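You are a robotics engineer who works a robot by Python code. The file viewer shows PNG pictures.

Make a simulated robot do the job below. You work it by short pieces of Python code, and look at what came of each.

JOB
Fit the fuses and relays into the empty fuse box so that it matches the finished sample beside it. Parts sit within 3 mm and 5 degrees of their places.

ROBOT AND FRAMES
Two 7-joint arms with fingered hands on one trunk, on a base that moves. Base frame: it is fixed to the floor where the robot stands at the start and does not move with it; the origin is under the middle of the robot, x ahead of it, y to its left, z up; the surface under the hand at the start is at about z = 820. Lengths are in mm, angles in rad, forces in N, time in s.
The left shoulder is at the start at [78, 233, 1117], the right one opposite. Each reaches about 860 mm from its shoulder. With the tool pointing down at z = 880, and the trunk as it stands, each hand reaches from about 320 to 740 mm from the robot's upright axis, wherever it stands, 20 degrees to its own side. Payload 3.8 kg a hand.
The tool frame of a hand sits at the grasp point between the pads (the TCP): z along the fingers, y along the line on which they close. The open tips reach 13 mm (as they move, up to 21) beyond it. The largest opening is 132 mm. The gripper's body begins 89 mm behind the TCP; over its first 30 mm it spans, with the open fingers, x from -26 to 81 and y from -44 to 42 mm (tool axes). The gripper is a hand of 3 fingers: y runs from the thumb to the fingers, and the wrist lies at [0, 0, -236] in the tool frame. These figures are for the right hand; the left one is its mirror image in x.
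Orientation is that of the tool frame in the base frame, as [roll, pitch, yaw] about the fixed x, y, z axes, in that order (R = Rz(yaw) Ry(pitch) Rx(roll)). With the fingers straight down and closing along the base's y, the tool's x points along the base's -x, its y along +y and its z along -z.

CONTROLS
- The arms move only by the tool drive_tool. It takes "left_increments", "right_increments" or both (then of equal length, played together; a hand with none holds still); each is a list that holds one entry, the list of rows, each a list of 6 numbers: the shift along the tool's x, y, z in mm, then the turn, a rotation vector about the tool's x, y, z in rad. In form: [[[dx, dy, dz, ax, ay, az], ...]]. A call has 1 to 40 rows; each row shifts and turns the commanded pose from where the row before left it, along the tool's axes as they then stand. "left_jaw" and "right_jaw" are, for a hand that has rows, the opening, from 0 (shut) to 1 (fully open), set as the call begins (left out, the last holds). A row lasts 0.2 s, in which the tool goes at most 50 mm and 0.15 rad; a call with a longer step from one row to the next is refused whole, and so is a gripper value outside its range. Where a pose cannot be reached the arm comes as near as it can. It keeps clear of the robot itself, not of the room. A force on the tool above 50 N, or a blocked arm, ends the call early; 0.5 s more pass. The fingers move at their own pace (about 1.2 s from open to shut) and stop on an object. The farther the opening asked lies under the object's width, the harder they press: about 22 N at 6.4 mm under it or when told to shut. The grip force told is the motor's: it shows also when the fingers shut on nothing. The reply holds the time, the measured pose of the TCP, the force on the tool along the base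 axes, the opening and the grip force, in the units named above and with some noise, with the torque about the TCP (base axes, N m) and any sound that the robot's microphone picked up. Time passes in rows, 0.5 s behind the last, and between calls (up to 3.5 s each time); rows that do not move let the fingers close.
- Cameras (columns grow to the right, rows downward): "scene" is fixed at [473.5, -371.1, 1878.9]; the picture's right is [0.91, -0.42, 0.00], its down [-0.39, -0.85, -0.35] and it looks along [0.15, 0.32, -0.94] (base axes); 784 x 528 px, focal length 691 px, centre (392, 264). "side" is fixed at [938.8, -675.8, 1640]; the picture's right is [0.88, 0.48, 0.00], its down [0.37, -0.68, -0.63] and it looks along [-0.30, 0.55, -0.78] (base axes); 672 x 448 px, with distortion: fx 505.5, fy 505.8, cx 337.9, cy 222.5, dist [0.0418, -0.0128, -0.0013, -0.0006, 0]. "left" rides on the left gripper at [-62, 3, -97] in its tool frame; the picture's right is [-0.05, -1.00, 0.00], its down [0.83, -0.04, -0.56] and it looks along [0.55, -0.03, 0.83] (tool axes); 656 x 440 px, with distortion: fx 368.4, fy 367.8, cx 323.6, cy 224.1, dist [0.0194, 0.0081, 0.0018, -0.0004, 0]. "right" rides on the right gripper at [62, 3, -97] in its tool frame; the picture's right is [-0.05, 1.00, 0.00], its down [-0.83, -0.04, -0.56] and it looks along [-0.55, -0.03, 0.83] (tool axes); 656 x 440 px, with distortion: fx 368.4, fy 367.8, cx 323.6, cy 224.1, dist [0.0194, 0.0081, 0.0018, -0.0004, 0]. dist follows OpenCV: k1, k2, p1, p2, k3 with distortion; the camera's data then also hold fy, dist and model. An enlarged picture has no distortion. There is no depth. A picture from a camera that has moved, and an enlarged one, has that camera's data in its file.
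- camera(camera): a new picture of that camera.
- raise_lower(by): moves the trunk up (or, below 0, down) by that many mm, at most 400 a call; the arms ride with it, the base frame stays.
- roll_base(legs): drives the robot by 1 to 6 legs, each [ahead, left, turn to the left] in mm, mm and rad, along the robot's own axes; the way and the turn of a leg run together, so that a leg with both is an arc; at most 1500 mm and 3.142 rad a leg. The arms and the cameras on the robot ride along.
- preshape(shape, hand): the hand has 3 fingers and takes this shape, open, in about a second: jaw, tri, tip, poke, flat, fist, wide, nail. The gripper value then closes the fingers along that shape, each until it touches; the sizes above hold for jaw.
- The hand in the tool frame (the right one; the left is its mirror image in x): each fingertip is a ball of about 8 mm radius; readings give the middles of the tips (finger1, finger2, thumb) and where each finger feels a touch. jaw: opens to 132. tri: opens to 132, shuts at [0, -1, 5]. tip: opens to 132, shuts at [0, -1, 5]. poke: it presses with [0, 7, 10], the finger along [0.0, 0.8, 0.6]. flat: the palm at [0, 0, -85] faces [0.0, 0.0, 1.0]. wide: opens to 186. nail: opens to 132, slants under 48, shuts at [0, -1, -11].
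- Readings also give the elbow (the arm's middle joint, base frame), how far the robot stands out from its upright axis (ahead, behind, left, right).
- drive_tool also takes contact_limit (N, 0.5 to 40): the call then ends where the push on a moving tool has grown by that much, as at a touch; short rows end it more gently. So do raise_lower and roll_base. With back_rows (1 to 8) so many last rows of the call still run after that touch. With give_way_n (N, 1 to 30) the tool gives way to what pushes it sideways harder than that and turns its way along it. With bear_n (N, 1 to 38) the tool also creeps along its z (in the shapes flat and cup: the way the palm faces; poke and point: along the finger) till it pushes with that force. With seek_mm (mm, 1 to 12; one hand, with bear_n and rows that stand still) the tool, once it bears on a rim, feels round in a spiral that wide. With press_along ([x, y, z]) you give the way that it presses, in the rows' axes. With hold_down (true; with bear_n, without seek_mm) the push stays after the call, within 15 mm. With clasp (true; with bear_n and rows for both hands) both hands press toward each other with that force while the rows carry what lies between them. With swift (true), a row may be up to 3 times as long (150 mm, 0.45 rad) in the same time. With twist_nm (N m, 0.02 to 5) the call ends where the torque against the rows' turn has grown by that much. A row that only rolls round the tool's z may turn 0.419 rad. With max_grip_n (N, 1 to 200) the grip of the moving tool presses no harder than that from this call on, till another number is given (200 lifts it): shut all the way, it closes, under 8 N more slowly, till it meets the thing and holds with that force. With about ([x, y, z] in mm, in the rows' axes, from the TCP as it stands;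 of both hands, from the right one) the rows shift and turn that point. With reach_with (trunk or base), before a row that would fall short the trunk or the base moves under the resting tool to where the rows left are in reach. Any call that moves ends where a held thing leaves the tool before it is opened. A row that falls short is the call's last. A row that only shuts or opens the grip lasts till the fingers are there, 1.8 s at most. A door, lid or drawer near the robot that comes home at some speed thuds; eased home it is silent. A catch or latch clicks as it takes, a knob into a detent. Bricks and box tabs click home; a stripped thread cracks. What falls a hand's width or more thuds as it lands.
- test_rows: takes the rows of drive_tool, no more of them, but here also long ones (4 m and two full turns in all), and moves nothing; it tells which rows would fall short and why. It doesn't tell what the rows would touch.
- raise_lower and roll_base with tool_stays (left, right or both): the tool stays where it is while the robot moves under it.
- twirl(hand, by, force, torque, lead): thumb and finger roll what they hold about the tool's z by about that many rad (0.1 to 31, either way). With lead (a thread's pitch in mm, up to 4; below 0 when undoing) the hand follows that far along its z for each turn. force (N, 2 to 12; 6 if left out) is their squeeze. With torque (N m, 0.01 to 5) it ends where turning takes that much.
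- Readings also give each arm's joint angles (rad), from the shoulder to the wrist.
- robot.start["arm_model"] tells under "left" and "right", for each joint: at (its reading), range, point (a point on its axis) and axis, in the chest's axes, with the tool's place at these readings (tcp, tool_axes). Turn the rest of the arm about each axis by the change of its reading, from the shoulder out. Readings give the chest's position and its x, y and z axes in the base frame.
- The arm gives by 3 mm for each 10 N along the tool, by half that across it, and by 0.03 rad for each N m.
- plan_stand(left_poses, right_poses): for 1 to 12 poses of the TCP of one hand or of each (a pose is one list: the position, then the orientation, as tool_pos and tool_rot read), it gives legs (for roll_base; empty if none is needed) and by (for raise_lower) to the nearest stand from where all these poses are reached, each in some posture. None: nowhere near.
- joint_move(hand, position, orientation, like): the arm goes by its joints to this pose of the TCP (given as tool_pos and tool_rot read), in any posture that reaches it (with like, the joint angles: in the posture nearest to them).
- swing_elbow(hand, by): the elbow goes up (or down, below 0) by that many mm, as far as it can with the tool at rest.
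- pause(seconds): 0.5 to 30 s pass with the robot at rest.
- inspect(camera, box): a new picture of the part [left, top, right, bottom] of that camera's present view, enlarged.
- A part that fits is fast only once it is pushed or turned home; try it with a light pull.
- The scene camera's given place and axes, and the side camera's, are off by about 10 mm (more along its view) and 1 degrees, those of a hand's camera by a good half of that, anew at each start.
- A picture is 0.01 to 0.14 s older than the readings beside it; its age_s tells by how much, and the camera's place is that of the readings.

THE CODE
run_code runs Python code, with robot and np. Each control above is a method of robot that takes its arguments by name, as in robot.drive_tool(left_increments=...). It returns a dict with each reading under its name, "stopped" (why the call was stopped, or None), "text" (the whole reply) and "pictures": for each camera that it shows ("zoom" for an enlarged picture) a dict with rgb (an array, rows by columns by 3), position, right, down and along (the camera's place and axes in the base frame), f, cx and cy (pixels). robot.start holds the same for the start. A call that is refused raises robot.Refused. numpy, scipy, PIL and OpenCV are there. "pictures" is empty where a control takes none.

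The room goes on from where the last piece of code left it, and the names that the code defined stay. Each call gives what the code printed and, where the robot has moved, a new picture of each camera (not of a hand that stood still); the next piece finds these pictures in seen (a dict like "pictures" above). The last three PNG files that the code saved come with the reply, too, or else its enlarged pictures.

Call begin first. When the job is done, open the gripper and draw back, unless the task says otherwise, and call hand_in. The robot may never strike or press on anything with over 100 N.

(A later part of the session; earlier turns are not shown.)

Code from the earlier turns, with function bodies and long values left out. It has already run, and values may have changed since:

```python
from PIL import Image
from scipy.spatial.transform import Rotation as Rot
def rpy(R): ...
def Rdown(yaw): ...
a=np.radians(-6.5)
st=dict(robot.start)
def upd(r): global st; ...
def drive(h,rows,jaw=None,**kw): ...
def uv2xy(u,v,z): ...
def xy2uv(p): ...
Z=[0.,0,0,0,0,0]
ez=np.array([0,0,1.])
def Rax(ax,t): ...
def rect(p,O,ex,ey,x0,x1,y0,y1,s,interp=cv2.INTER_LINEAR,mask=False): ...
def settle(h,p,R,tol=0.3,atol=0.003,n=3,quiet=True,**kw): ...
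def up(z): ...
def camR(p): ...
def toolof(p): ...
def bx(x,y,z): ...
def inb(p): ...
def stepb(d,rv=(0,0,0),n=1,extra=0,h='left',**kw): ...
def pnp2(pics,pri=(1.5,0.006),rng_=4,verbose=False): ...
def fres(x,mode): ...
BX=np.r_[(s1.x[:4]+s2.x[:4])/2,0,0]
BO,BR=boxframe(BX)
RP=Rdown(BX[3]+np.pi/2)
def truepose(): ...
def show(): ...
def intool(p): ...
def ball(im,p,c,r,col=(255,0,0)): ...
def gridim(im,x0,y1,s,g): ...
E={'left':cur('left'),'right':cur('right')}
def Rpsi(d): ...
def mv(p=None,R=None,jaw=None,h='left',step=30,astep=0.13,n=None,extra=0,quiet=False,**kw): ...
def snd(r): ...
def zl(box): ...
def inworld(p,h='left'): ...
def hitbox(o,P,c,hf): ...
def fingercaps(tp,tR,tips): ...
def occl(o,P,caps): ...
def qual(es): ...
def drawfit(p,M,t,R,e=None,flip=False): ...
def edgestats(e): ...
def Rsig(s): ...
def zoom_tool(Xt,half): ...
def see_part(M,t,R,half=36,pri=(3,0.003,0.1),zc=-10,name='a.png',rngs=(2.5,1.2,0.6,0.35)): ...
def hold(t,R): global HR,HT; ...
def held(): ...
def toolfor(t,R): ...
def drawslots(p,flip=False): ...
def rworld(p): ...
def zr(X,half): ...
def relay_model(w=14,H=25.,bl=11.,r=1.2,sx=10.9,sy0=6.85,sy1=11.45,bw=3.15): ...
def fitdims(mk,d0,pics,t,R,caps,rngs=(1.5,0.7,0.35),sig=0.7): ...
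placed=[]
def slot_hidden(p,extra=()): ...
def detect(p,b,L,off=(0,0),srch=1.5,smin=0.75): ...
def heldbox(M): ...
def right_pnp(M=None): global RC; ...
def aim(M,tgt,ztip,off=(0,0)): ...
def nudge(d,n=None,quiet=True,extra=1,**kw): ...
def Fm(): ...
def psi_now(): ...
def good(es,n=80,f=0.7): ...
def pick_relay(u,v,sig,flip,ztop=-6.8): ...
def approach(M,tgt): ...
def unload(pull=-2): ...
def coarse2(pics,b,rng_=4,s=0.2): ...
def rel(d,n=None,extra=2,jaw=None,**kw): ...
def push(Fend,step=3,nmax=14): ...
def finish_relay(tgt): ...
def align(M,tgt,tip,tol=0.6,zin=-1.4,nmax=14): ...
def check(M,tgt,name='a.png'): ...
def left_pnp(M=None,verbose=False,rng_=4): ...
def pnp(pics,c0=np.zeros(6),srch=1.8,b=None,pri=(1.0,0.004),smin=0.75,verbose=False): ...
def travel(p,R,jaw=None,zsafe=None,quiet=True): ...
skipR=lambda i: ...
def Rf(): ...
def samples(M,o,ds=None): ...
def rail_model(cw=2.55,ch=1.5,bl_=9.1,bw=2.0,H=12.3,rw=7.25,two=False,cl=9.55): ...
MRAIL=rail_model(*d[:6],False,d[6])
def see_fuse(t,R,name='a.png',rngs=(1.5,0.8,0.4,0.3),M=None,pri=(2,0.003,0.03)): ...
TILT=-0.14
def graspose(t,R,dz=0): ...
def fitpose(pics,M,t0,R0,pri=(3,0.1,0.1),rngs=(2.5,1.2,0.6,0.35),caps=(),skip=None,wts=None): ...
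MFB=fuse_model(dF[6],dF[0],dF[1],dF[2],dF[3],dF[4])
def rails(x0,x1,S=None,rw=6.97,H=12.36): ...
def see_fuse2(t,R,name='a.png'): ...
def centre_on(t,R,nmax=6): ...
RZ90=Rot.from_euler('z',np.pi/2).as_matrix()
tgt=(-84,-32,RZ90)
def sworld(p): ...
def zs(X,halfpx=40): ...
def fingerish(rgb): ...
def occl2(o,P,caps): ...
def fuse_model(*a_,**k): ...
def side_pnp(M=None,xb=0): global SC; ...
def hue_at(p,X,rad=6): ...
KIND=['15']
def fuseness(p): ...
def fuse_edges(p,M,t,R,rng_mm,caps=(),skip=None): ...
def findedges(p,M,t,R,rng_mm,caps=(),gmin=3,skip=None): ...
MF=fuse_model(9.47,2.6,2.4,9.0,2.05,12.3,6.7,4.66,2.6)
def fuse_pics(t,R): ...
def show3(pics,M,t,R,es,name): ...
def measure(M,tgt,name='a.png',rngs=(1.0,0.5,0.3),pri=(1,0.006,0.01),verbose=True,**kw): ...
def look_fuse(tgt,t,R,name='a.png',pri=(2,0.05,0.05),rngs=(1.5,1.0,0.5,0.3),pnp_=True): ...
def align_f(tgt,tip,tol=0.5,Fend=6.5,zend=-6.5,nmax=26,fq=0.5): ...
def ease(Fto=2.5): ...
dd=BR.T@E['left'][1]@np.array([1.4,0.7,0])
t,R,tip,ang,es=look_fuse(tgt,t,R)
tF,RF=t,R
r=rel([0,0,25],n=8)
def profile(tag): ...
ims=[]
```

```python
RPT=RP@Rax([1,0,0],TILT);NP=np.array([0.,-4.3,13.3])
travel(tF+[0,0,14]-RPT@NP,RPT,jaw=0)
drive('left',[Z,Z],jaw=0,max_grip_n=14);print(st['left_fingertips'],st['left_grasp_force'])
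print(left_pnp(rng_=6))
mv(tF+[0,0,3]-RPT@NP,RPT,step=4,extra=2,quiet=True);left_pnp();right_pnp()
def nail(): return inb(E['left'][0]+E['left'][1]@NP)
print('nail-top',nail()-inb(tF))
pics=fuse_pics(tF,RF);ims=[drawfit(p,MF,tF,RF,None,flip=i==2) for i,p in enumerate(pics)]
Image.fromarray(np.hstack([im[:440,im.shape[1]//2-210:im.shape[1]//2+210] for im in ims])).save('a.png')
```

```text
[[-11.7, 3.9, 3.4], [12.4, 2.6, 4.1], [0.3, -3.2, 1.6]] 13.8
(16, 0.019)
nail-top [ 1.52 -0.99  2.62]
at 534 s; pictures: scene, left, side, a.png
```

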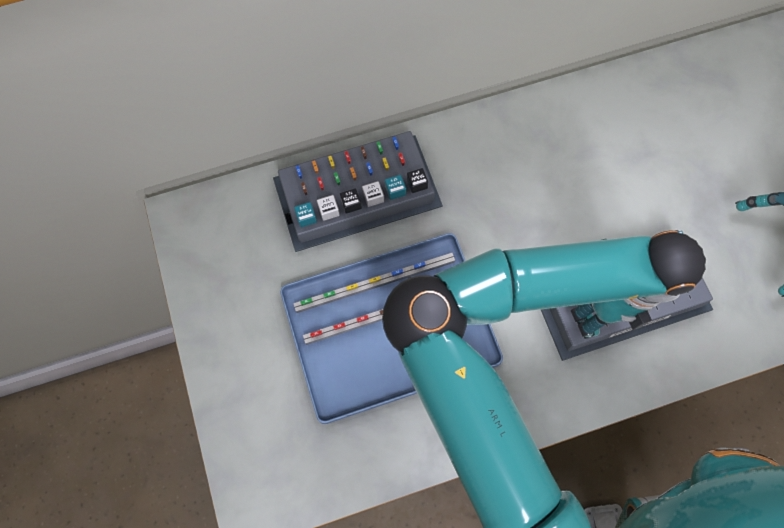

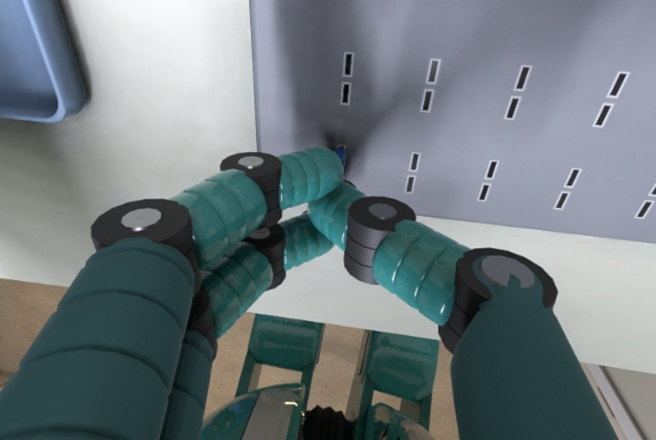

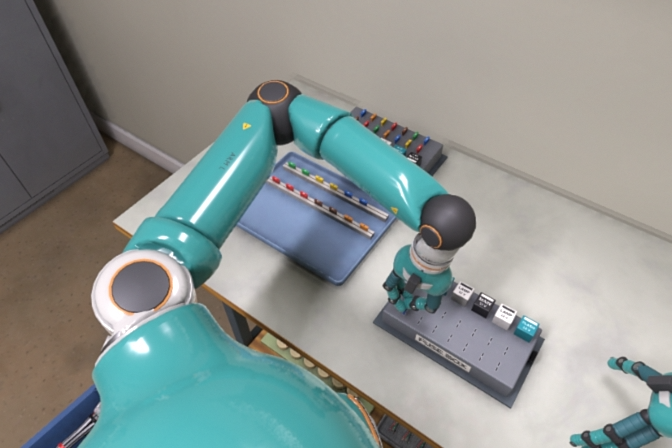

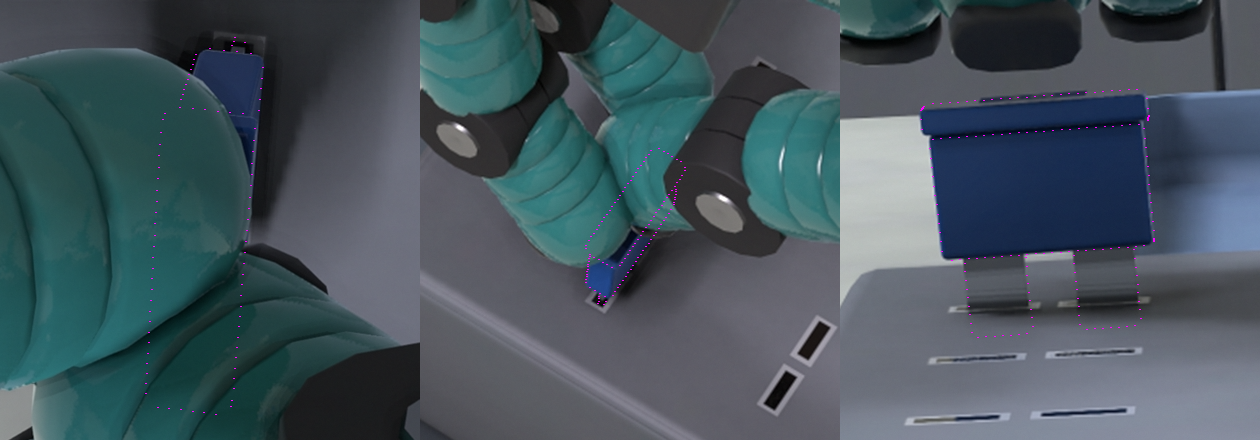

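```python
def depth_R(tgt,zguess,name=None):
    # fuse top height from the right camera alone
    right_pnp();p=zr(bx(tgt[0],tgt[1],8),24);best=None;R=BR@tgt[2]
    for z0 in np.arange(12.1,max(12.2,zguess+1.5),1.0):
        t,Rr,es=fitpose([p],MF,bx(tgt[0],tgt[1],z0),R,pri=(1,0.01,1,0.001,0.03,0.001),rngs=(0.7,0.35))
        sc=(np.abs(es[0]['res'])<0.12).sum()
        if best is None or sc>best[0]: best=(sc,t,Rr,es)
    sc,t,Rr,es=best
    if name: Image.fromarray(drawfit(p,MF,t,Rr,es[0],flip=True)).save(name)
    return inb(t)-[tgt[0],tgt[1],0],np.degrees(Rot.from_matrix(BR.T@Rr@tgt[2].T).as_rotvec())[0],int(sc)
for k in range(4):
    e=nail()-inb(tF)
    if abs(e[0])<0.6 and abs(e[1])<1.0: break
    rel([-0.65*e[0],-0.65*e[1],0.6*(1.6-e[2])]);left_pnp();print('nail-top',nail()-inb(tF))
for k in range(12):
    F=Fm();r=rel([np.clip(0.12*F[0],-.4,.4),np.clip(0.12*F[1],-.4,.4),-2]);left_pnp()
    top,tl,sc=depth_R(tgt,17,'a.png');print(Fm(),'nail',nail()-[tgt[0],tgt[1],0],'top',top,round(tl,1),sc,r.get('left_touch'))
    if Fm()[2]>14 or abs(nail()[0]-tgt[0])>2: break
```

```text
nail-top [ 0.29 -1.6   1.63]
nail-top [-0.32 -0.4   1.6 ]
[0.33 0.34 1.22] nail [-0.02 -0.27 16.29] top [-0.    0.06 16.94] 1.4 81 None
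[-0.05  0.86  4.74] nail [ 1.05 -0.27 15.78] top [-0.    0.11 16.9 ] 1.3 88 None
[-0.56  0.33  6.97] nail [ 0.54  0.05 15.25] top [-0.    0.43 16.86] -0.0 81 None
[-0.9  -0.56  9.07] nail [-0.38 -0.03 14.36] top [-0.    0.39 16.82] -0.2 75 None
[-0.31  0.1   8.8 ] nail [-0.1  -0.12 13.28] top [-0.    0.29 15.7 ] 0.1 72 None
[-0.44 -0.01 12.79] nail [-0.3  -0.08 12.32] top [-0.    0.31 15.49] -0.0 66 [None, None, [-0.2, -0.4, 7.6]]
[-1.01 -0.23 15.41] nail [ 0.22 -0.21 11.76] top [-0.    0.29 15.32] -0.3 73 [None, None, [0.8, -0.4, 7.4]]
at 542 s; pictures: scene, left, side, a.png
```

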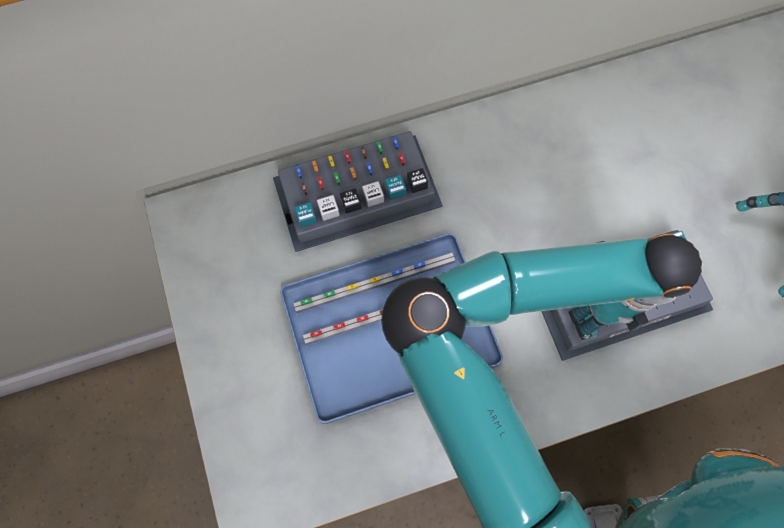

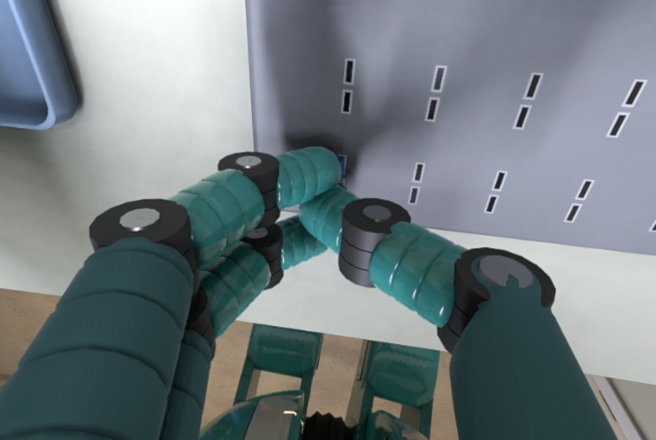

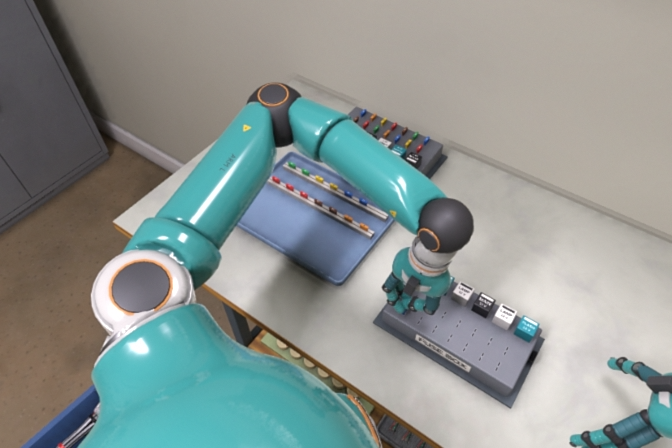

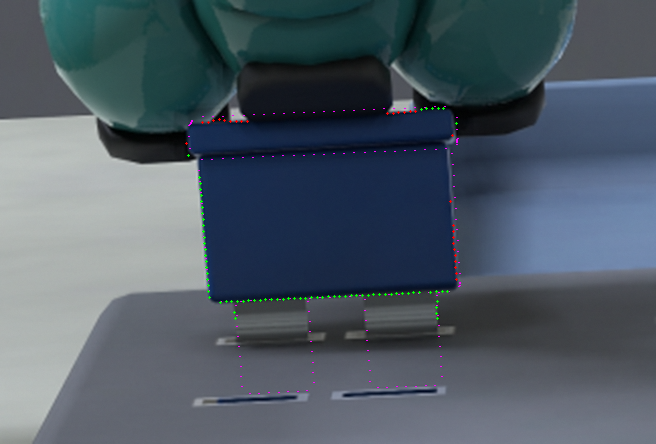

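```python
print(st['left_fingertips'])
t=bx(tgt[0],tgt[1]+0.3,15.3);R=BR@tgt[2]
pics=fuse_pics(t,R);ims=[drawfit(p,MF,t,R,None,flip=i==2) for i,p in enumerate(pics)]
Image.fromarray(np.hstack(ims[:2][0:1]+[ims[1][:444]])).save('a.png')
```

```text
[[-12.1, 4.9, 3.8], [12.1, 2.8, 3.4], [0.2, 0.3, 0.2]]
at 542 s; pictures: a.png
```

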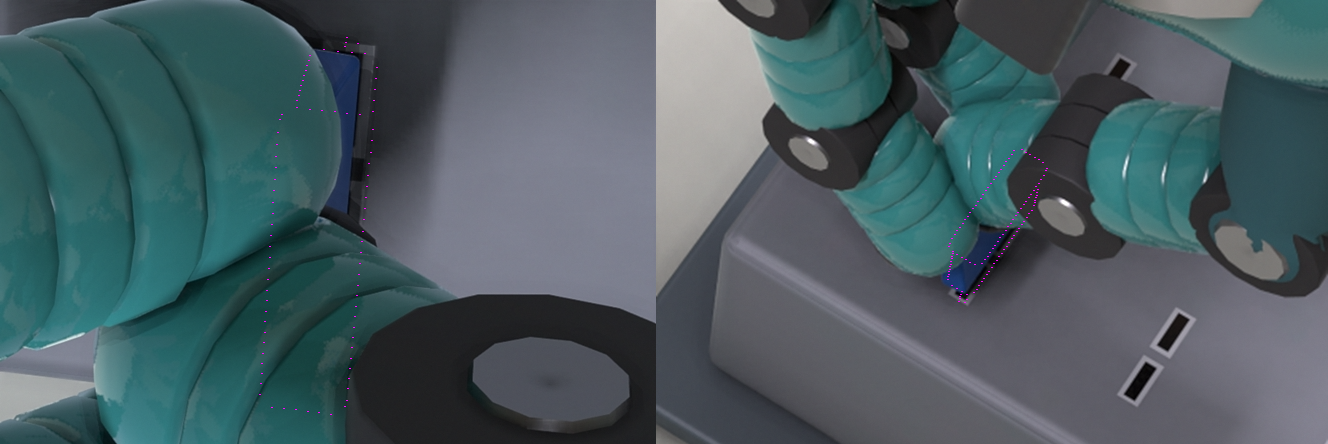

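```python
def thumb_pt():
    th=np.array(st['left_fingertips'][2]);return inb(E['left'][0]+E['left'][1]@(th+[0,-1.2,10.0]))
for k in range(4):
    r=rel([1.1,0,0.8]);left_pnp()
    top,tl,sc=depth_R(tgt,16,'b.png');print(Fm(),'thumb',thumb_pt()-[tgt[0],tgt[1],0],'top',top,round(tl,1),sc,r.get('left_touch'))
    if thumb_pt()[0]-tgt[0]>-0.5: break
t=bx(tgt[0],tgt[1]+0.3,top[2]);R=BR@tgt[2]
pics=fuse_pics(t,R);ims=[drawfit(p,MF,t,R,None,flip=i==2) for i,p in enumerate(pics)]
Image.fromarray(np.hstack(ims[:2][0:1]+[ims[1][:444]])).save('a.png')
```

```text
[ 0.39 -0.47  8.39] thumb [-0.3  -0.46 12.22] top [-0.    0.22 11.91] 0.1 42 None
at 542 s; pictures: scene, side, b.png, a.png
```

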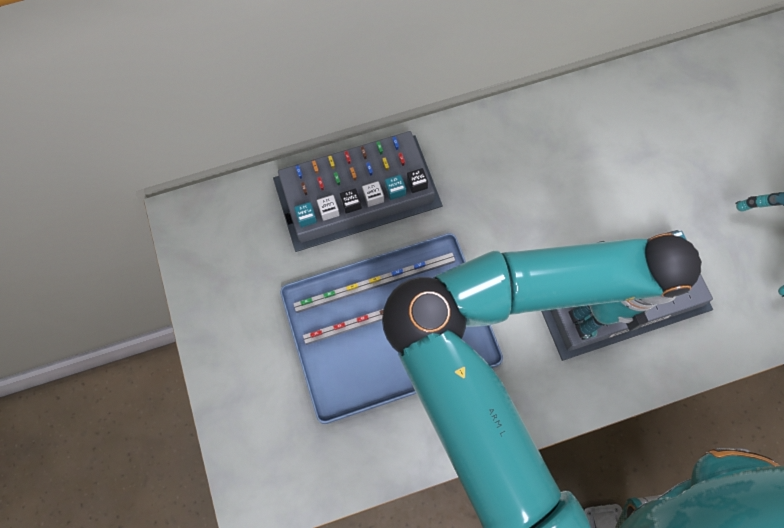

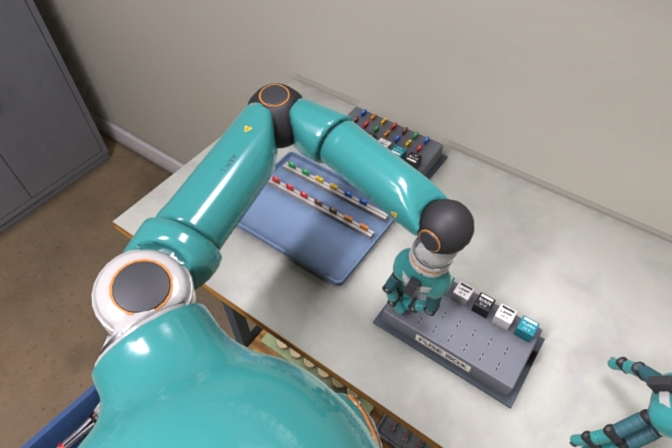

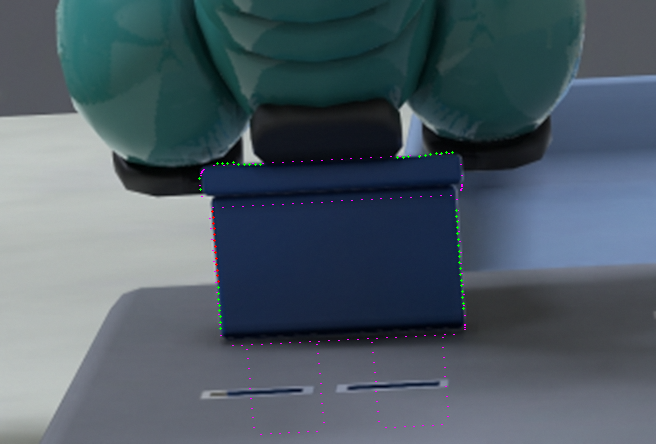

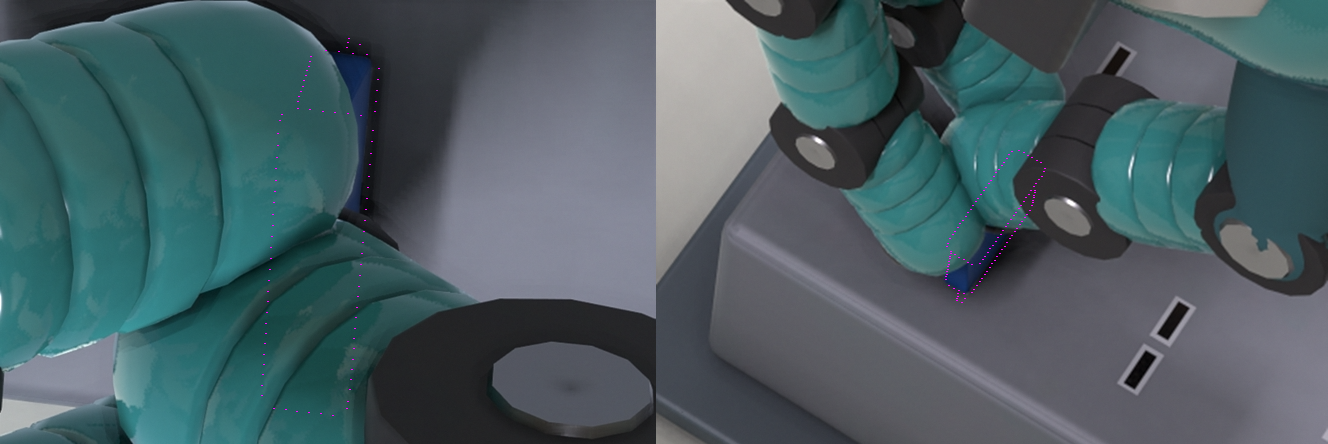

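```python
r=rel([-1,0,8],n=5);print(Fm())
r=rel([0,0,12],n=4)
r=drive('left',[Z,Z],jaw=16/132)
t,R,tip,ang,es=look_fuse(tgt,bx(tgt[0],tgt[1],12.1),BR@tgt[2])
```

```text
[-0.19 -0.06 -0.05]
  look tip [ 0.26  0.44 -6.9 ] top [-0.27  0.2  12.09] ang [ 0.73 -1.6  -0.3 ] [(92, 1.0), (87, 0.85), (77, 0.82)]
at 546 s; pictures: scene, left, side, a.png
```

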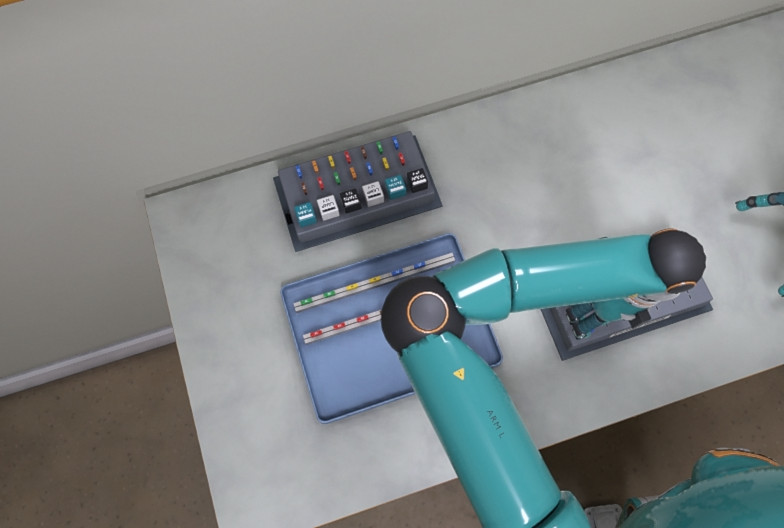

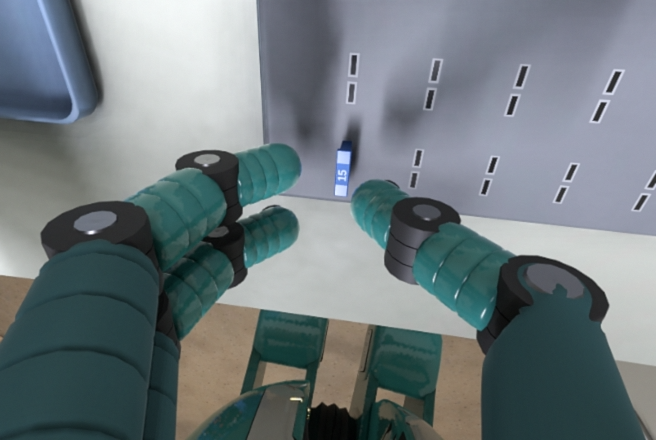

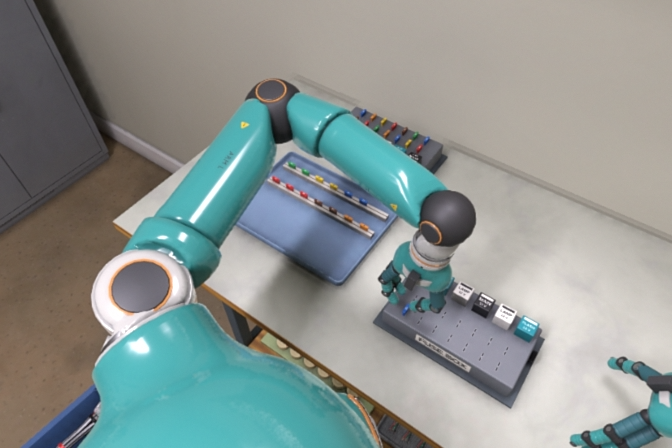

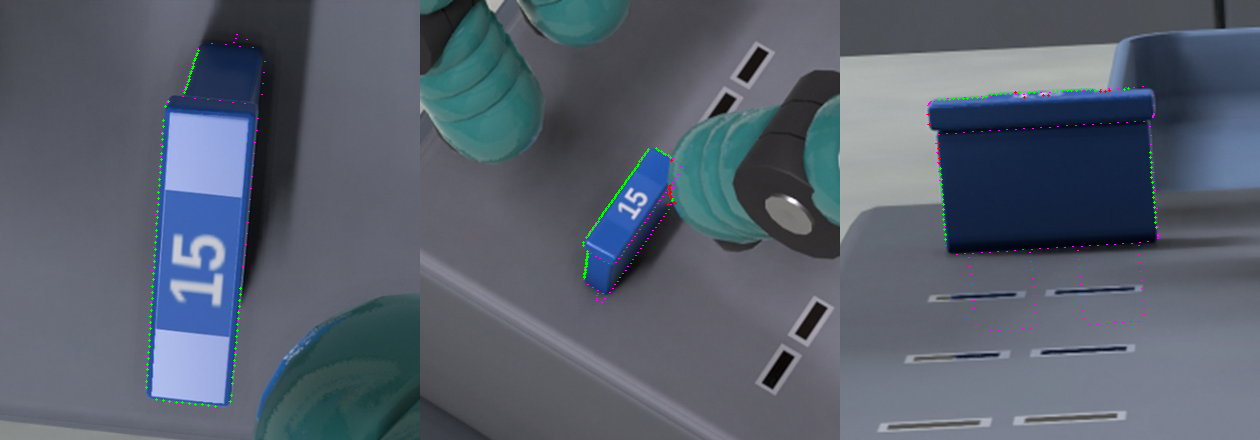

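```python
placed.append(((tgt[0],tgt[1],6.1),(2.6,9.6,6.1)));LF=[('15',t,R)]
GD=2.4
def centre_on(t,R,nmax=9):
    best=None
    for k in range(nmax):
        t,R,es=see_fuse2(t,R);good(es,60,0.6);dd=graspose(t,R)[0]-E['left'][0];dt=Rdown(rpy(R)[2]).T@dd;s_=1 if k<5 else 1.35
        if abs(dt[0])<0.4*s_ and abs(dt[1])<0.8*s_ and -0.6*s_<dt[2]<0.4*s_: break
        if k<nmax-1: mv(E['left'][0]+dd*[0.6,0.6,0.85 if k==0 else 0.55],n=max(1,int(np.ceil(np.linalg.norm(dd)/2))),extra=2,quiet=True)
    print('  left to go',dt,'F',Fm());assert np.abs(dt).max()<1.2;return t,R
def pick_fuse(kind,u,v,grip=6):
    KIND[0]=kind;t=uv2xy(u,v,846.6);R=Rot.from_euler('xyz',[0.002,-0.009,a+np.pi+0.005]).as_matrix()
    travel(t+[0,0,20],Rdown(rpy(R)[2]),jaw=16/132,zsafe=925);drive('left',[Z,Z])
    Mr=dict(MRAIL);Mr['dec']=[(np.array([max(-8,u-698),s_*6.97,-12.36]),np.array([min(20,u-444),s_*6.97,-12.36]),ez) for s_ in(-1,1)]
    cands=[]
    tp,tR=E['left'];pz=inworld(zoom_tool(tR.T@(t-[0,0,4]-tp),22));caps=fingercaps(tp,tR,st['left_fingertips'])
    for dx in(-2.5,0,2.5):
        for dy in(-2.5,0,2.5):
            t1,R1,es=fitpose([pz],Mr,t+R@[dx,dy,0],R,pri=(3,3,0.25,.002,.002,.02),rngs=(1.5,.8,.4,.3),caps=caps)
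            ends=np.array([i[0]>=0 and i[1]==1 for i in es[0]['ids']]);cands.append((((np.abs(es[0]['res'])<0.12)*np.where(ends,4,1)*np.minimum(es[0]['g'],15)).sum(),t1,R1,es))
    _,t,R,es=max(cands,key=lambda c:c[0]);print('  hover',xy2uv(t),qual(es));good(es,100,0.7)
    Image.fromarray(drawfit(pz,Mr,t,R,es[0])).save('c.png');print('  hue',hue_at(pz,t+R@[6.5,0,0]))
    r=mv(*graspose(t,R,3),step=4,contact_limit=4,extra=1,quiet=True);assert not r['stopped']
    t,R=centre_on(t,R);hold(t,R);print('  pre',HT)
    r=drive('left',[Z,Z,Z],jaw=0,max_grip_n=grip);r=drive('left',[Z,Z,Z])
    print('  grip',st['left_grip_width'],st['left_grasp_force'],st['left_fingertips'],r.get('left_touch'),Fm())
    return t,R
t,R=pick_fuse('30',495,30)
z=zoom_tool([0,0,5],20);Image.fromarray(drawfit(inworld(z),MFB,t,R)).save('b.png')
```

```text
hover [494.56  30.38 845.5 ] [(237, 0.95)]
  hue [160.31   0.18   0.55]
  fuse uvz [493.29  29.08 846.32] yaw 180.05 rail True 846.32 [(229, 0.83)] [(143, 0.76)]
  fuse uvz [494.22  30.28 846.56] yaw 179.7 rail True 846.58 [(225, 0.8)] [(145, 0.98)]
  fuse uvz [493.32  30.35 845.73] yaw 179.72 rail True 845.73 [(226, 0.83)] [(144, 0.98)]
  fuse uvz [494.25  30.33 846.14] yaw 179.53 rail True 846.15 [(223, 0.82)] [(145, 0.97)]
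  fuse uvz [494.38  30.35 846.09] yaw 179.48 rail True 846.09 [(225, 0.82)] [(145, 0.97)]
  left to go [ 0.38 -0.07  0.05] F [-0.16  0.1   0.29]
  pre [0.37 0.77 1.36]
  grip 0.6 6.2 [[-11.5, 8.3, 5.1], [11.9, 7.2, 4.6], [0.2, -9.0, 4.1]] [[-9.3, 3.0, 3.4], [9.0, 1.5, 5.1], [-0.1, -1.9, 3.0]] [ 0.11 -0.32  0.38]
at 558 s; pictures: scene, left, side, c.png, a.png, b.png
```

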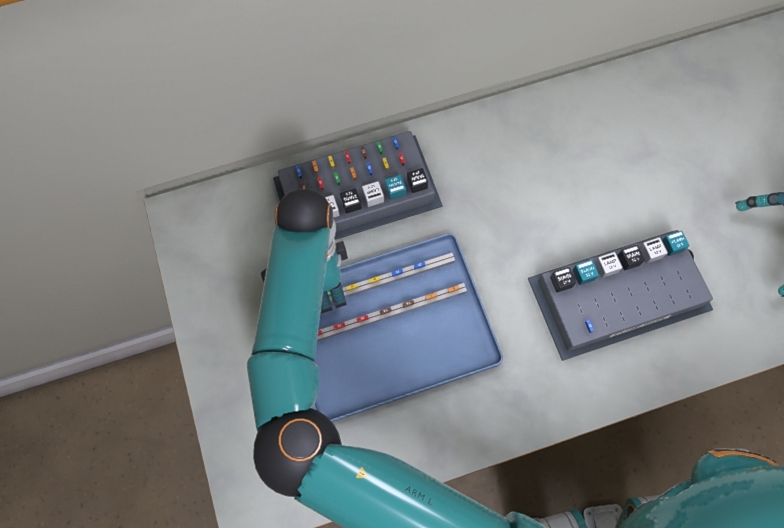

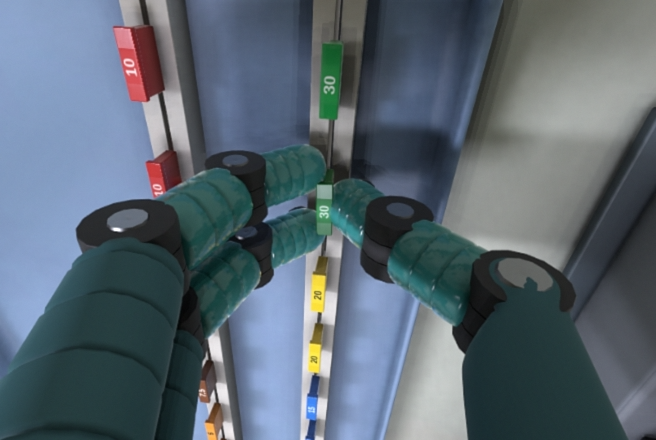

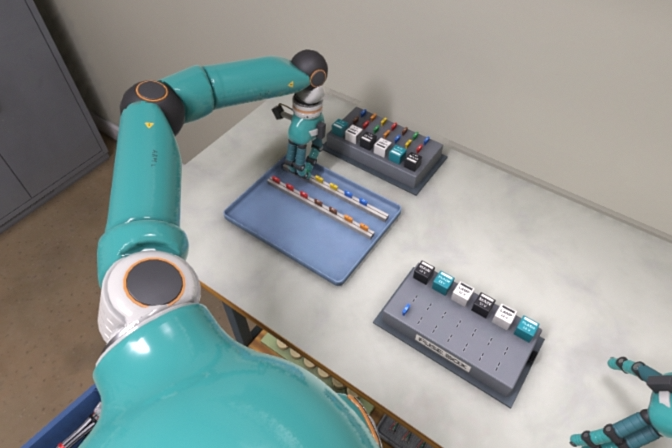

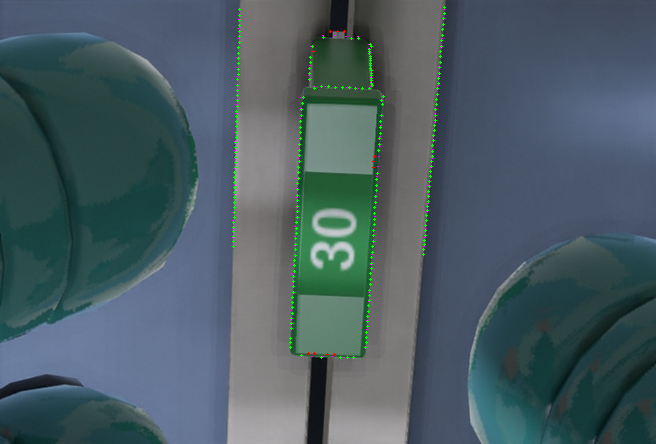

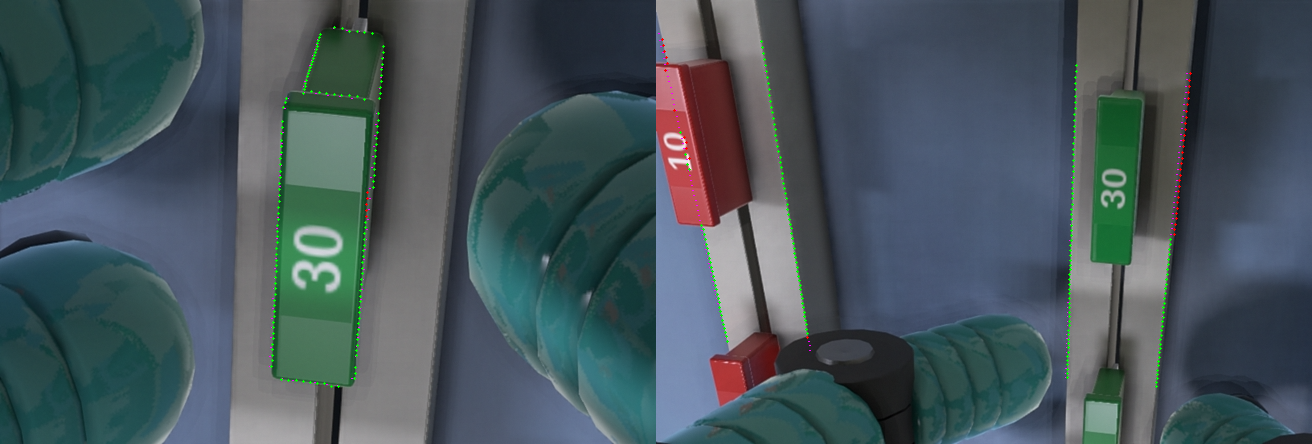

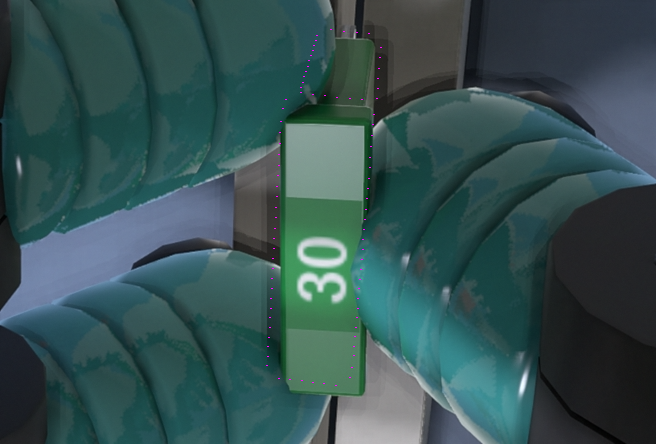

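```python
def inhand(name='a.png',rngs=(1.5,1,0.5,0.3)):
    t,R=held();tp,tR=E['left'];pz=inworld(zoom_tool([0,0,6],20));caps=fingercaps(tp,tR,st['left_fingertips']);best=None
    for dyaw in(-0.12,0,0.12):
        t1,R1,es=fitpose([pz],MF,t,R@Rax([0,0,1],dyaw),pri=(1,1,0.1,0.03,0.003,0.2),rngs=rngs,caps=caps);sc=(np.abs(es[0]['res'])<0.15).sum()
        if best is None or sc>best[0]: best=(sc,t1,R1,es)
    _,t,R,es=best;hold(t,R)
    print('  inhand',HT,np.degrees(Rot.from_matrix(Rf().T@R).as_rotvec()),qual(es),st['left_grip_width'],st['left_grasp_force'])
    if name: Image.fromarray(drawfit(pz,MF,t,R,es[0])).save(name)
hold(t+[0,0,0.8],R)
r=mv(E['left'][0]+[0,0,11],step=1.5,extra=1,contact_limit=6)
inhand('a.png')
r=mv(E['left'][0]+[0,0,25],step=6,extra=1)
inhand('b.png')
```

```text
left uvz [493.97  30.11 862.8 ] d [-0.17 -1.17  4.47] [10.  3.  1.] F [0.3, -0.3, 0.1] w 0.2 g 5.2 q7 0.375 {'left_touch': [[-8.8, 3.3, 3.5], [9.3, 0.5, 5.7], [-0.2, -2.5, 2.6]]}
  inhand [0.56 0.32 0.52] [ 4.93 -0.53  2.3 ] [(101, 0.86)] 0.2 5.2
left uvz [494.46  31.07 888.1 ] d [ 0.43 -0.27  4.77] [10.  3.  1.] F [0.5, 0.0, -0.3] w 0.0 g 6.4 q7 0.379 {'left_touch': [[-8.5, 3.3, 3.0], [9.8, 1.0, 4.7], [0.5, -1.7, 2.2]]}
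  inhand [0.3  0.37 0.55] [ 4.68 -0.47  1.4 ] [(91, 0.86)] 0.0 6.4
at 562 s; pictures: scene, left, side, a.png, b.png
```

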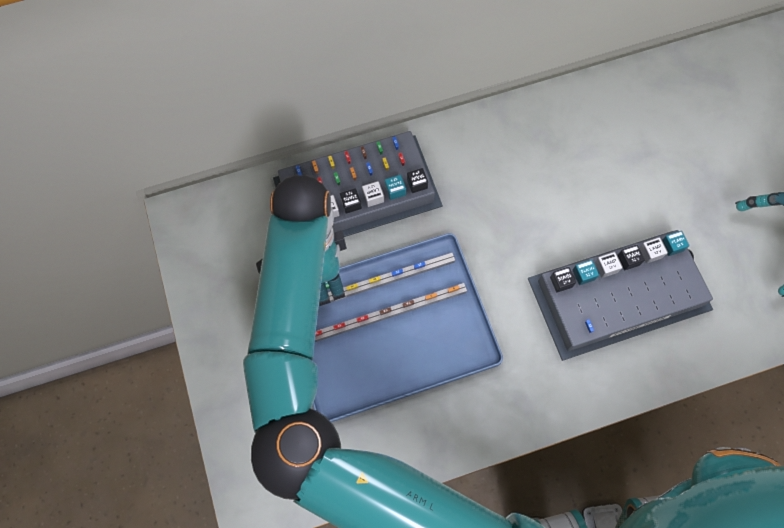

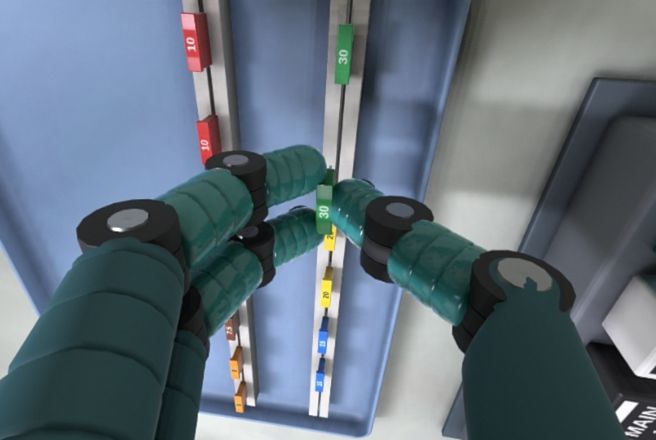

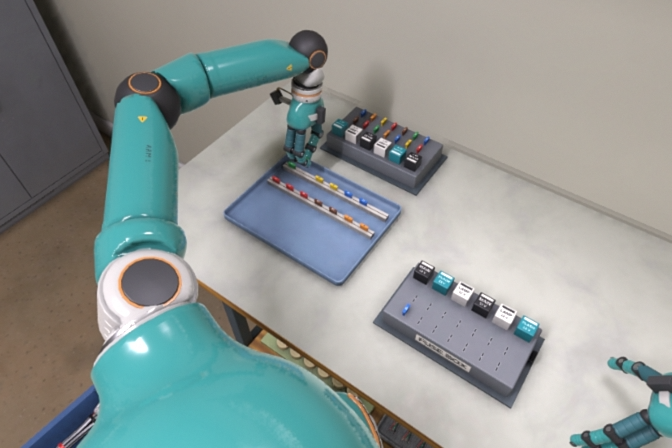

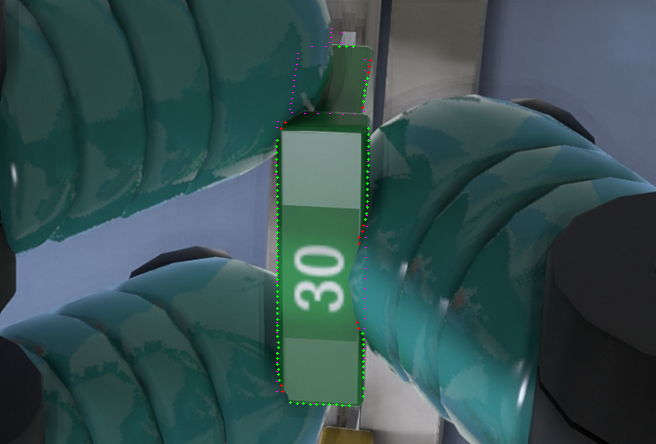

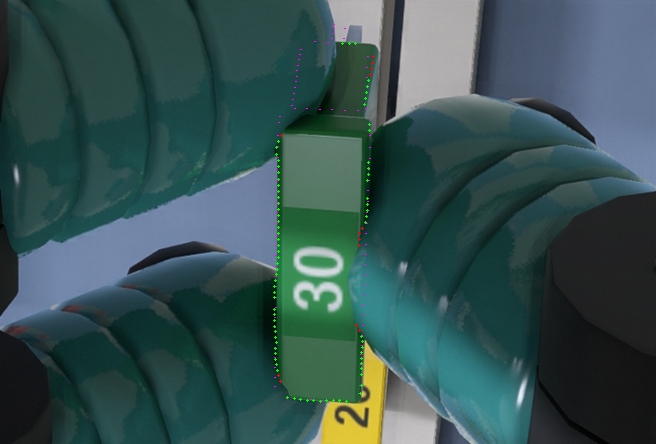

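```python
import inspect as _i, types
fs=[k for k,v in globals().items() if isinstance(v,types.FunctionType)]
print(fs)
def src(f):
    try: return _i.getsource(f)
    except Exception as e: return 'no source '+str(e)
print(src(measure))
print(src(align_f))
print(st['text'] if 'text' in st else st)
```

```text
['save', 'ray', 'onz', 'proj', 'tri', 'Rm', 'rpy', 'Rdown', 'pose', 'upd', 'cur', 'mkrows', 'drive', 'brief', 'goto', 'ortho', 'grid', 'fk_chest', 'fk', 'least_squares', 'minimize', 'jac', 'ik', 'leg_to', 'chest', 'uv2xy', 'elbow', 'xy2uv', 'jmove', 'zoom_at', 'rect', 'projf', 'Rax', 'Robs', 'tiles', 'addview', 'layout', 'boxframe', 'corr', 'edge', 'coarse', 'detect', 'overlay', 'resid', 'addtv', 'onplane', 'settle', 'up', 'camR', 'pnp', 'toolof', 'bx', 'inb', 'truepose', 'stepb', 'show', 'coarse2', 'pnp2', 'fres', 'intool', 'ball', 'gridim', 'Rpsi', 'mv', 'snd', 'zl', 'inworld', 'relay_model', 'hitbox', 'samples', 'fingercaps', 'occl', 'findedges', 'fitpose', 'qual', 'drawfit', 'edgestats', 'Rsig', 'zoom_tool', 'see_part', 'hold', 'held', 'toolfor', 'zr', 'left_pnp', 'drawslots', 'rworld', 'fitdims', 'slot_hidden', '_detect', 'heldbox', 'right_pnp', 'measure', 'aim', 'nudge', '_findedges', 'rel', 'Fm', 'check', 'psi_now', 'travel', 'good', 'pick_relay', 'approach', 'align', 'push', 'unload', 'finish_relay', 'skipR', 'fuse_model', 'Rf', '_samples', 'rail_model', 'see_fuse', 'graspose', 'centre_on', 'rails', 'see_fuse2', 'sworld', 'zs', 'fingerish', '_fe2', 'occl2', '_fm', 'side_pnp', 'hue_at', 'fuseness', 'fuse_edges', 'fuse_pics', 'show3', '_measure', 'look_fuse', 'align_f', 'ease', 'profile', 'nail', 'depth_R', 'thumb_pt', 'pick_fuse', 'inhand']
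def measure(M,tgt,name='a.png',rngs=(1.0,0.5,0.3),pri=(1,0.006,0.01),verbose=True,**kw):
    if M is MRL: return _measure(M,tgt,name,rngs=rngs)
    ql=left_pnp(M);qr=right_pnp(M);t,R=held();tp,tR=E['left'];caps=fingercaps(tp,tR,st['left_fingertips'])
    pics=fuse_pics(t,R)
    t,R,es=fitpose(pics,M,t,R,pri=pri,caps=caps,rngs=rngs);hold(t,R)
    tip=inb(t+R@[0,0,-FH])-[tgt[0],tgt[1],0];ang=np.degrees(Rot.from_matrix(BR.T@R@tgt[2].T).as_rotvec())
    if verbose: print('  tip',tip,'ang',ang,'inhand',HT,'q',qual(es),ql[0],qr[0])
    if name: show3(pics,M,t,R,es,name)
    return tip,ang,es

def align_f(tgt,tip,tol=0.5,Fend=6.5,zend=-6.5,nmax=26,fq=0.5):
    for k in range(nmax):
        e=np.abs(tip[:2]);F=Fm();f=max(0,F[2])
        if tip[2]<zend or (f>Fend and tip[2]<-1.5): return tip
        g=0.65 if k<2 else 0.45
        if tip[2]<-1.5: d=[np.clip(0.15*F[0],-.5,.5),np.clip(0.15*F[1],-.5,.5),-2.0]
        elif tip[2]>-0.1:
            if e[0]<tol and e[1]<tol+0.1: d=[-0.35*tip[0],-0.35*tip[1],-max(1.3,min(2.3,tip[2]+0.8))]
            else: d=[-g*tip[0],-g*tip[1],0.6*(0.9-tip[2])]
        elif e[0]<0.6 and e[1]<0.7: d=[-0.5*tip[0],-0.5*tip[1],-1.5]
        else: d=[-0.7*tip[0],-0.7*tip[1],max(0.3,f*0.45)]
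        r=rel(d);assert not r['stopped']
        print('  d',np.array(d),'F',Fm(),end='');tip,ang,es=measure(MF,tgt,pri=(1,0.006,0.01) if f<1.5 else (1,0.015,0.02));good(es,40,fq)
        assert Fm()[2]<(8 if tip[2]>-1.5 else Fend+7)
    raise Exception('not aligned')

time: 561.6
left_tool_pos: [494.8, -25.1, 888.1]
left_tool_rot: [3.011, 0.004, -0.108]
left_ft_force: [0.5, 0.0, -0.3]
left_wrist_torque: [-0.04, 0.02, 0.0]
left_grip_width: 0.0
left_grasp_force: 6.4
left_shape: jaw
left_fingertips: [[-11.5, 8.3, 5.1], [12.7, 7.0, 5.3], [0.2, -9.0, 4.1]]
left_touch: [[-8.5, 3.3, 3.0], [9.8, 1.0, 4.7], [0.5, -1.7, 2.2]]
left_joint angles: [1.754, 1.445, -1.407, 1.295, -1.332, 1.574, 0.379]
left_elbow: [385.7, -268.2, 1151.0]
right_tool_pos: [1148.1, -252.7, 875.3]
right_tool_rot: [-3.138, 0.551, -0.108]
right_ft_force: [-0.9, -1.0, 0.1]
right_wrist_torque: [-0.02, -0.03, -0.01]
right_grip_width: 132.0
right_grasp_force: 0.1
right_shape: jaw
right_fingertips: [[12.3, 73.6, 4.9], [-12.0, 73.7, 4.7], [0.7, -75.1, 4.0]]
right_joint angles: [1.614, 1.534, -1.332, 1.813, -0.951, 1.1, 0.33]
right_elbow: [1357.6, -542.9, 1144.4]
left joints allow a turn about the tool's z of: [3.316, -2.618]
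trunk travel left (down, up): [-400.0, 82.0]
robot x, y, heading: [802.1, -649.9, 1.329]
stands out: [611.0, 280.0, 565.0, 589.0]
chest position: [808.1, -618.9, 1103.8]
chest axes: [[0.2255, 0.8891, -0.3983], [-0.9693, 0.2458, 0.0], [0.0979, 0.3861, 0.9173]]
at 562 s; pictures: none, as the robot has not moved
```

```python
tgt=(-56,-32,RZ90)
inhand('b.png')
travel(*aim(MF,tgt,16),zsafe=925);drive('left',[Z,Z])
print(left_pnp(MF,rng_=6))
tip,ang,es=measure(MF,tgt,pri=(2,0.08,0.08),rngs=(1.5,1,.5,.3))
print(st['left_grip_width'],st['left_grasp_force'],st['left_fingertips'])
```

```text
inhand [0.32 0.36 0.57] [ 4.66 -0.47  1.42] [(90, 0.87)] 0.0 6.4
(16, 0.019)
  tip [-0.85  1.66 16.74] ang [1.86 2.63 1.67] inhand [ 0.05  0.31 -0.46] q [(86, 0.9), (80, 0.7), (92, 0.8)] 16 26
0.0 6.2 [[-11.5, 8.3, 5.1], [12.7, 7.0, 5.3], [0.2, -9.0, 4.1]]
at 567 s; pictures: scene, left, side, b.png, a.png
```

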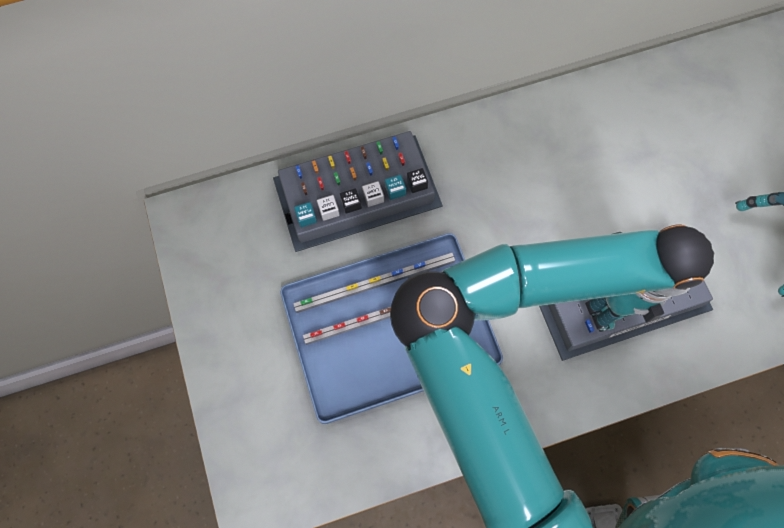

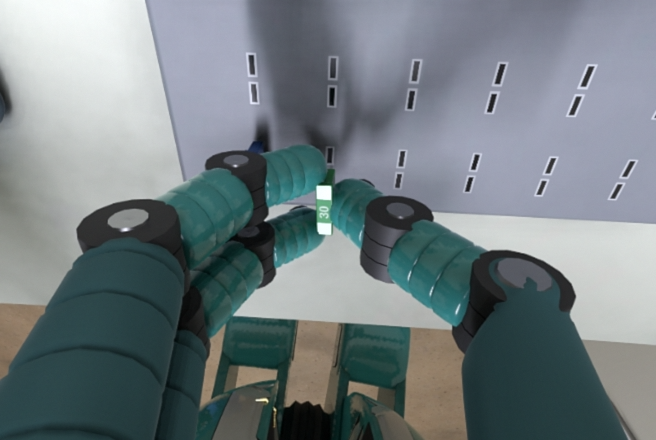

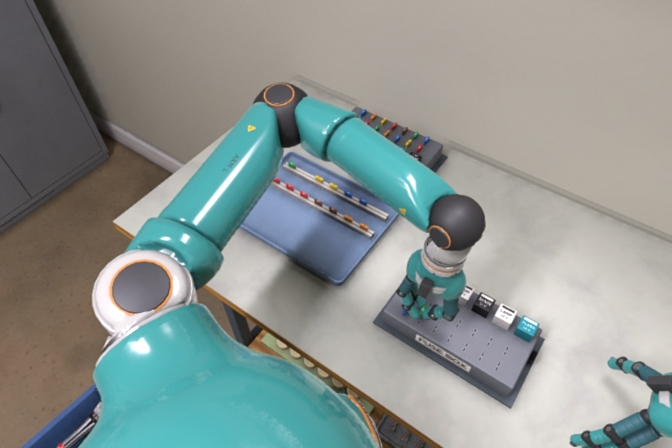

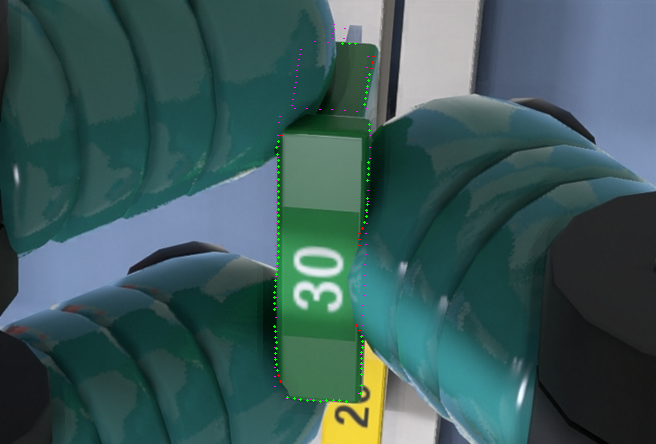

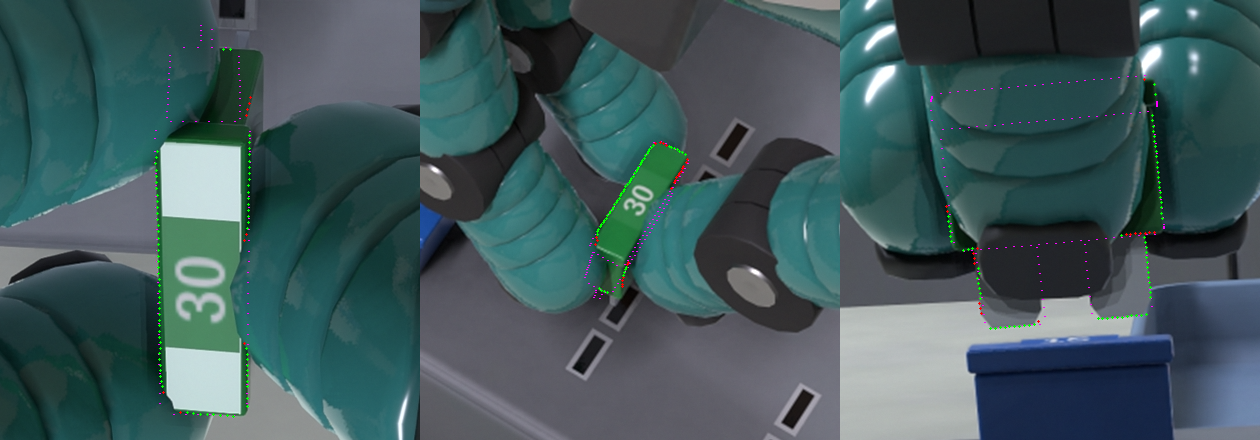

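```python
mv(*aim(MF,tgt,9),step=3,extra=2,contact_limit=5)
tip,ang,es=measure(MF,tgt,pri=(1.5,0.03,0.03));good(es,40,0.6)
mv(*aim(MF,tgt,3),step=2,extra=2,contact_limit=5)
tip,ang,es=measure(MF,tgt,pri=(1.5,0.02,0.02));good(es,40,0.6)
```

```text
left uvz [ 883.   -153.03  894.2 ] d [ 0.84 -0.    0.34] [ 6.  7. -2.] F [-0.3, -0.5, -0.6] w 0.0 g 6.2 q7 0.099 {'left_touch': [[-8.9, 1.7, 3.5], [9.2, 1.5, 5.1], [1.4, -3.0, 3.8]]}
  tip [ 0.65 -0.46  9.25] ang [-1.53 -1.23  0.87] inhand [-0.01  0.21 -0.73] q [(92, 0.87), (74, 0.55), (90, 0.96)] 17 26
left uvz [ 882.42 -152.39  888.2 ] d [0.47 0.74 0.62] [-2. -3.  8.] F [-0.3, 0.7, 0.7] w 0.0 g 5.8 q7 0.115 {'left_touch': [[-8.5, 2.7, 4.5], [9.1, 1.1, 4.7], [0.8, -3.3, 3.8]]}
  tip [ 0.65 -0.22  3.65] ang [-0.2   0.3   0.47] inhand [-0.01  0.21 -0.7 ] q [(87, 0.89), (78, 0.62), (90, 0.96)] 17 24
at 569 s; pictures: scene, left, side, a.png
```

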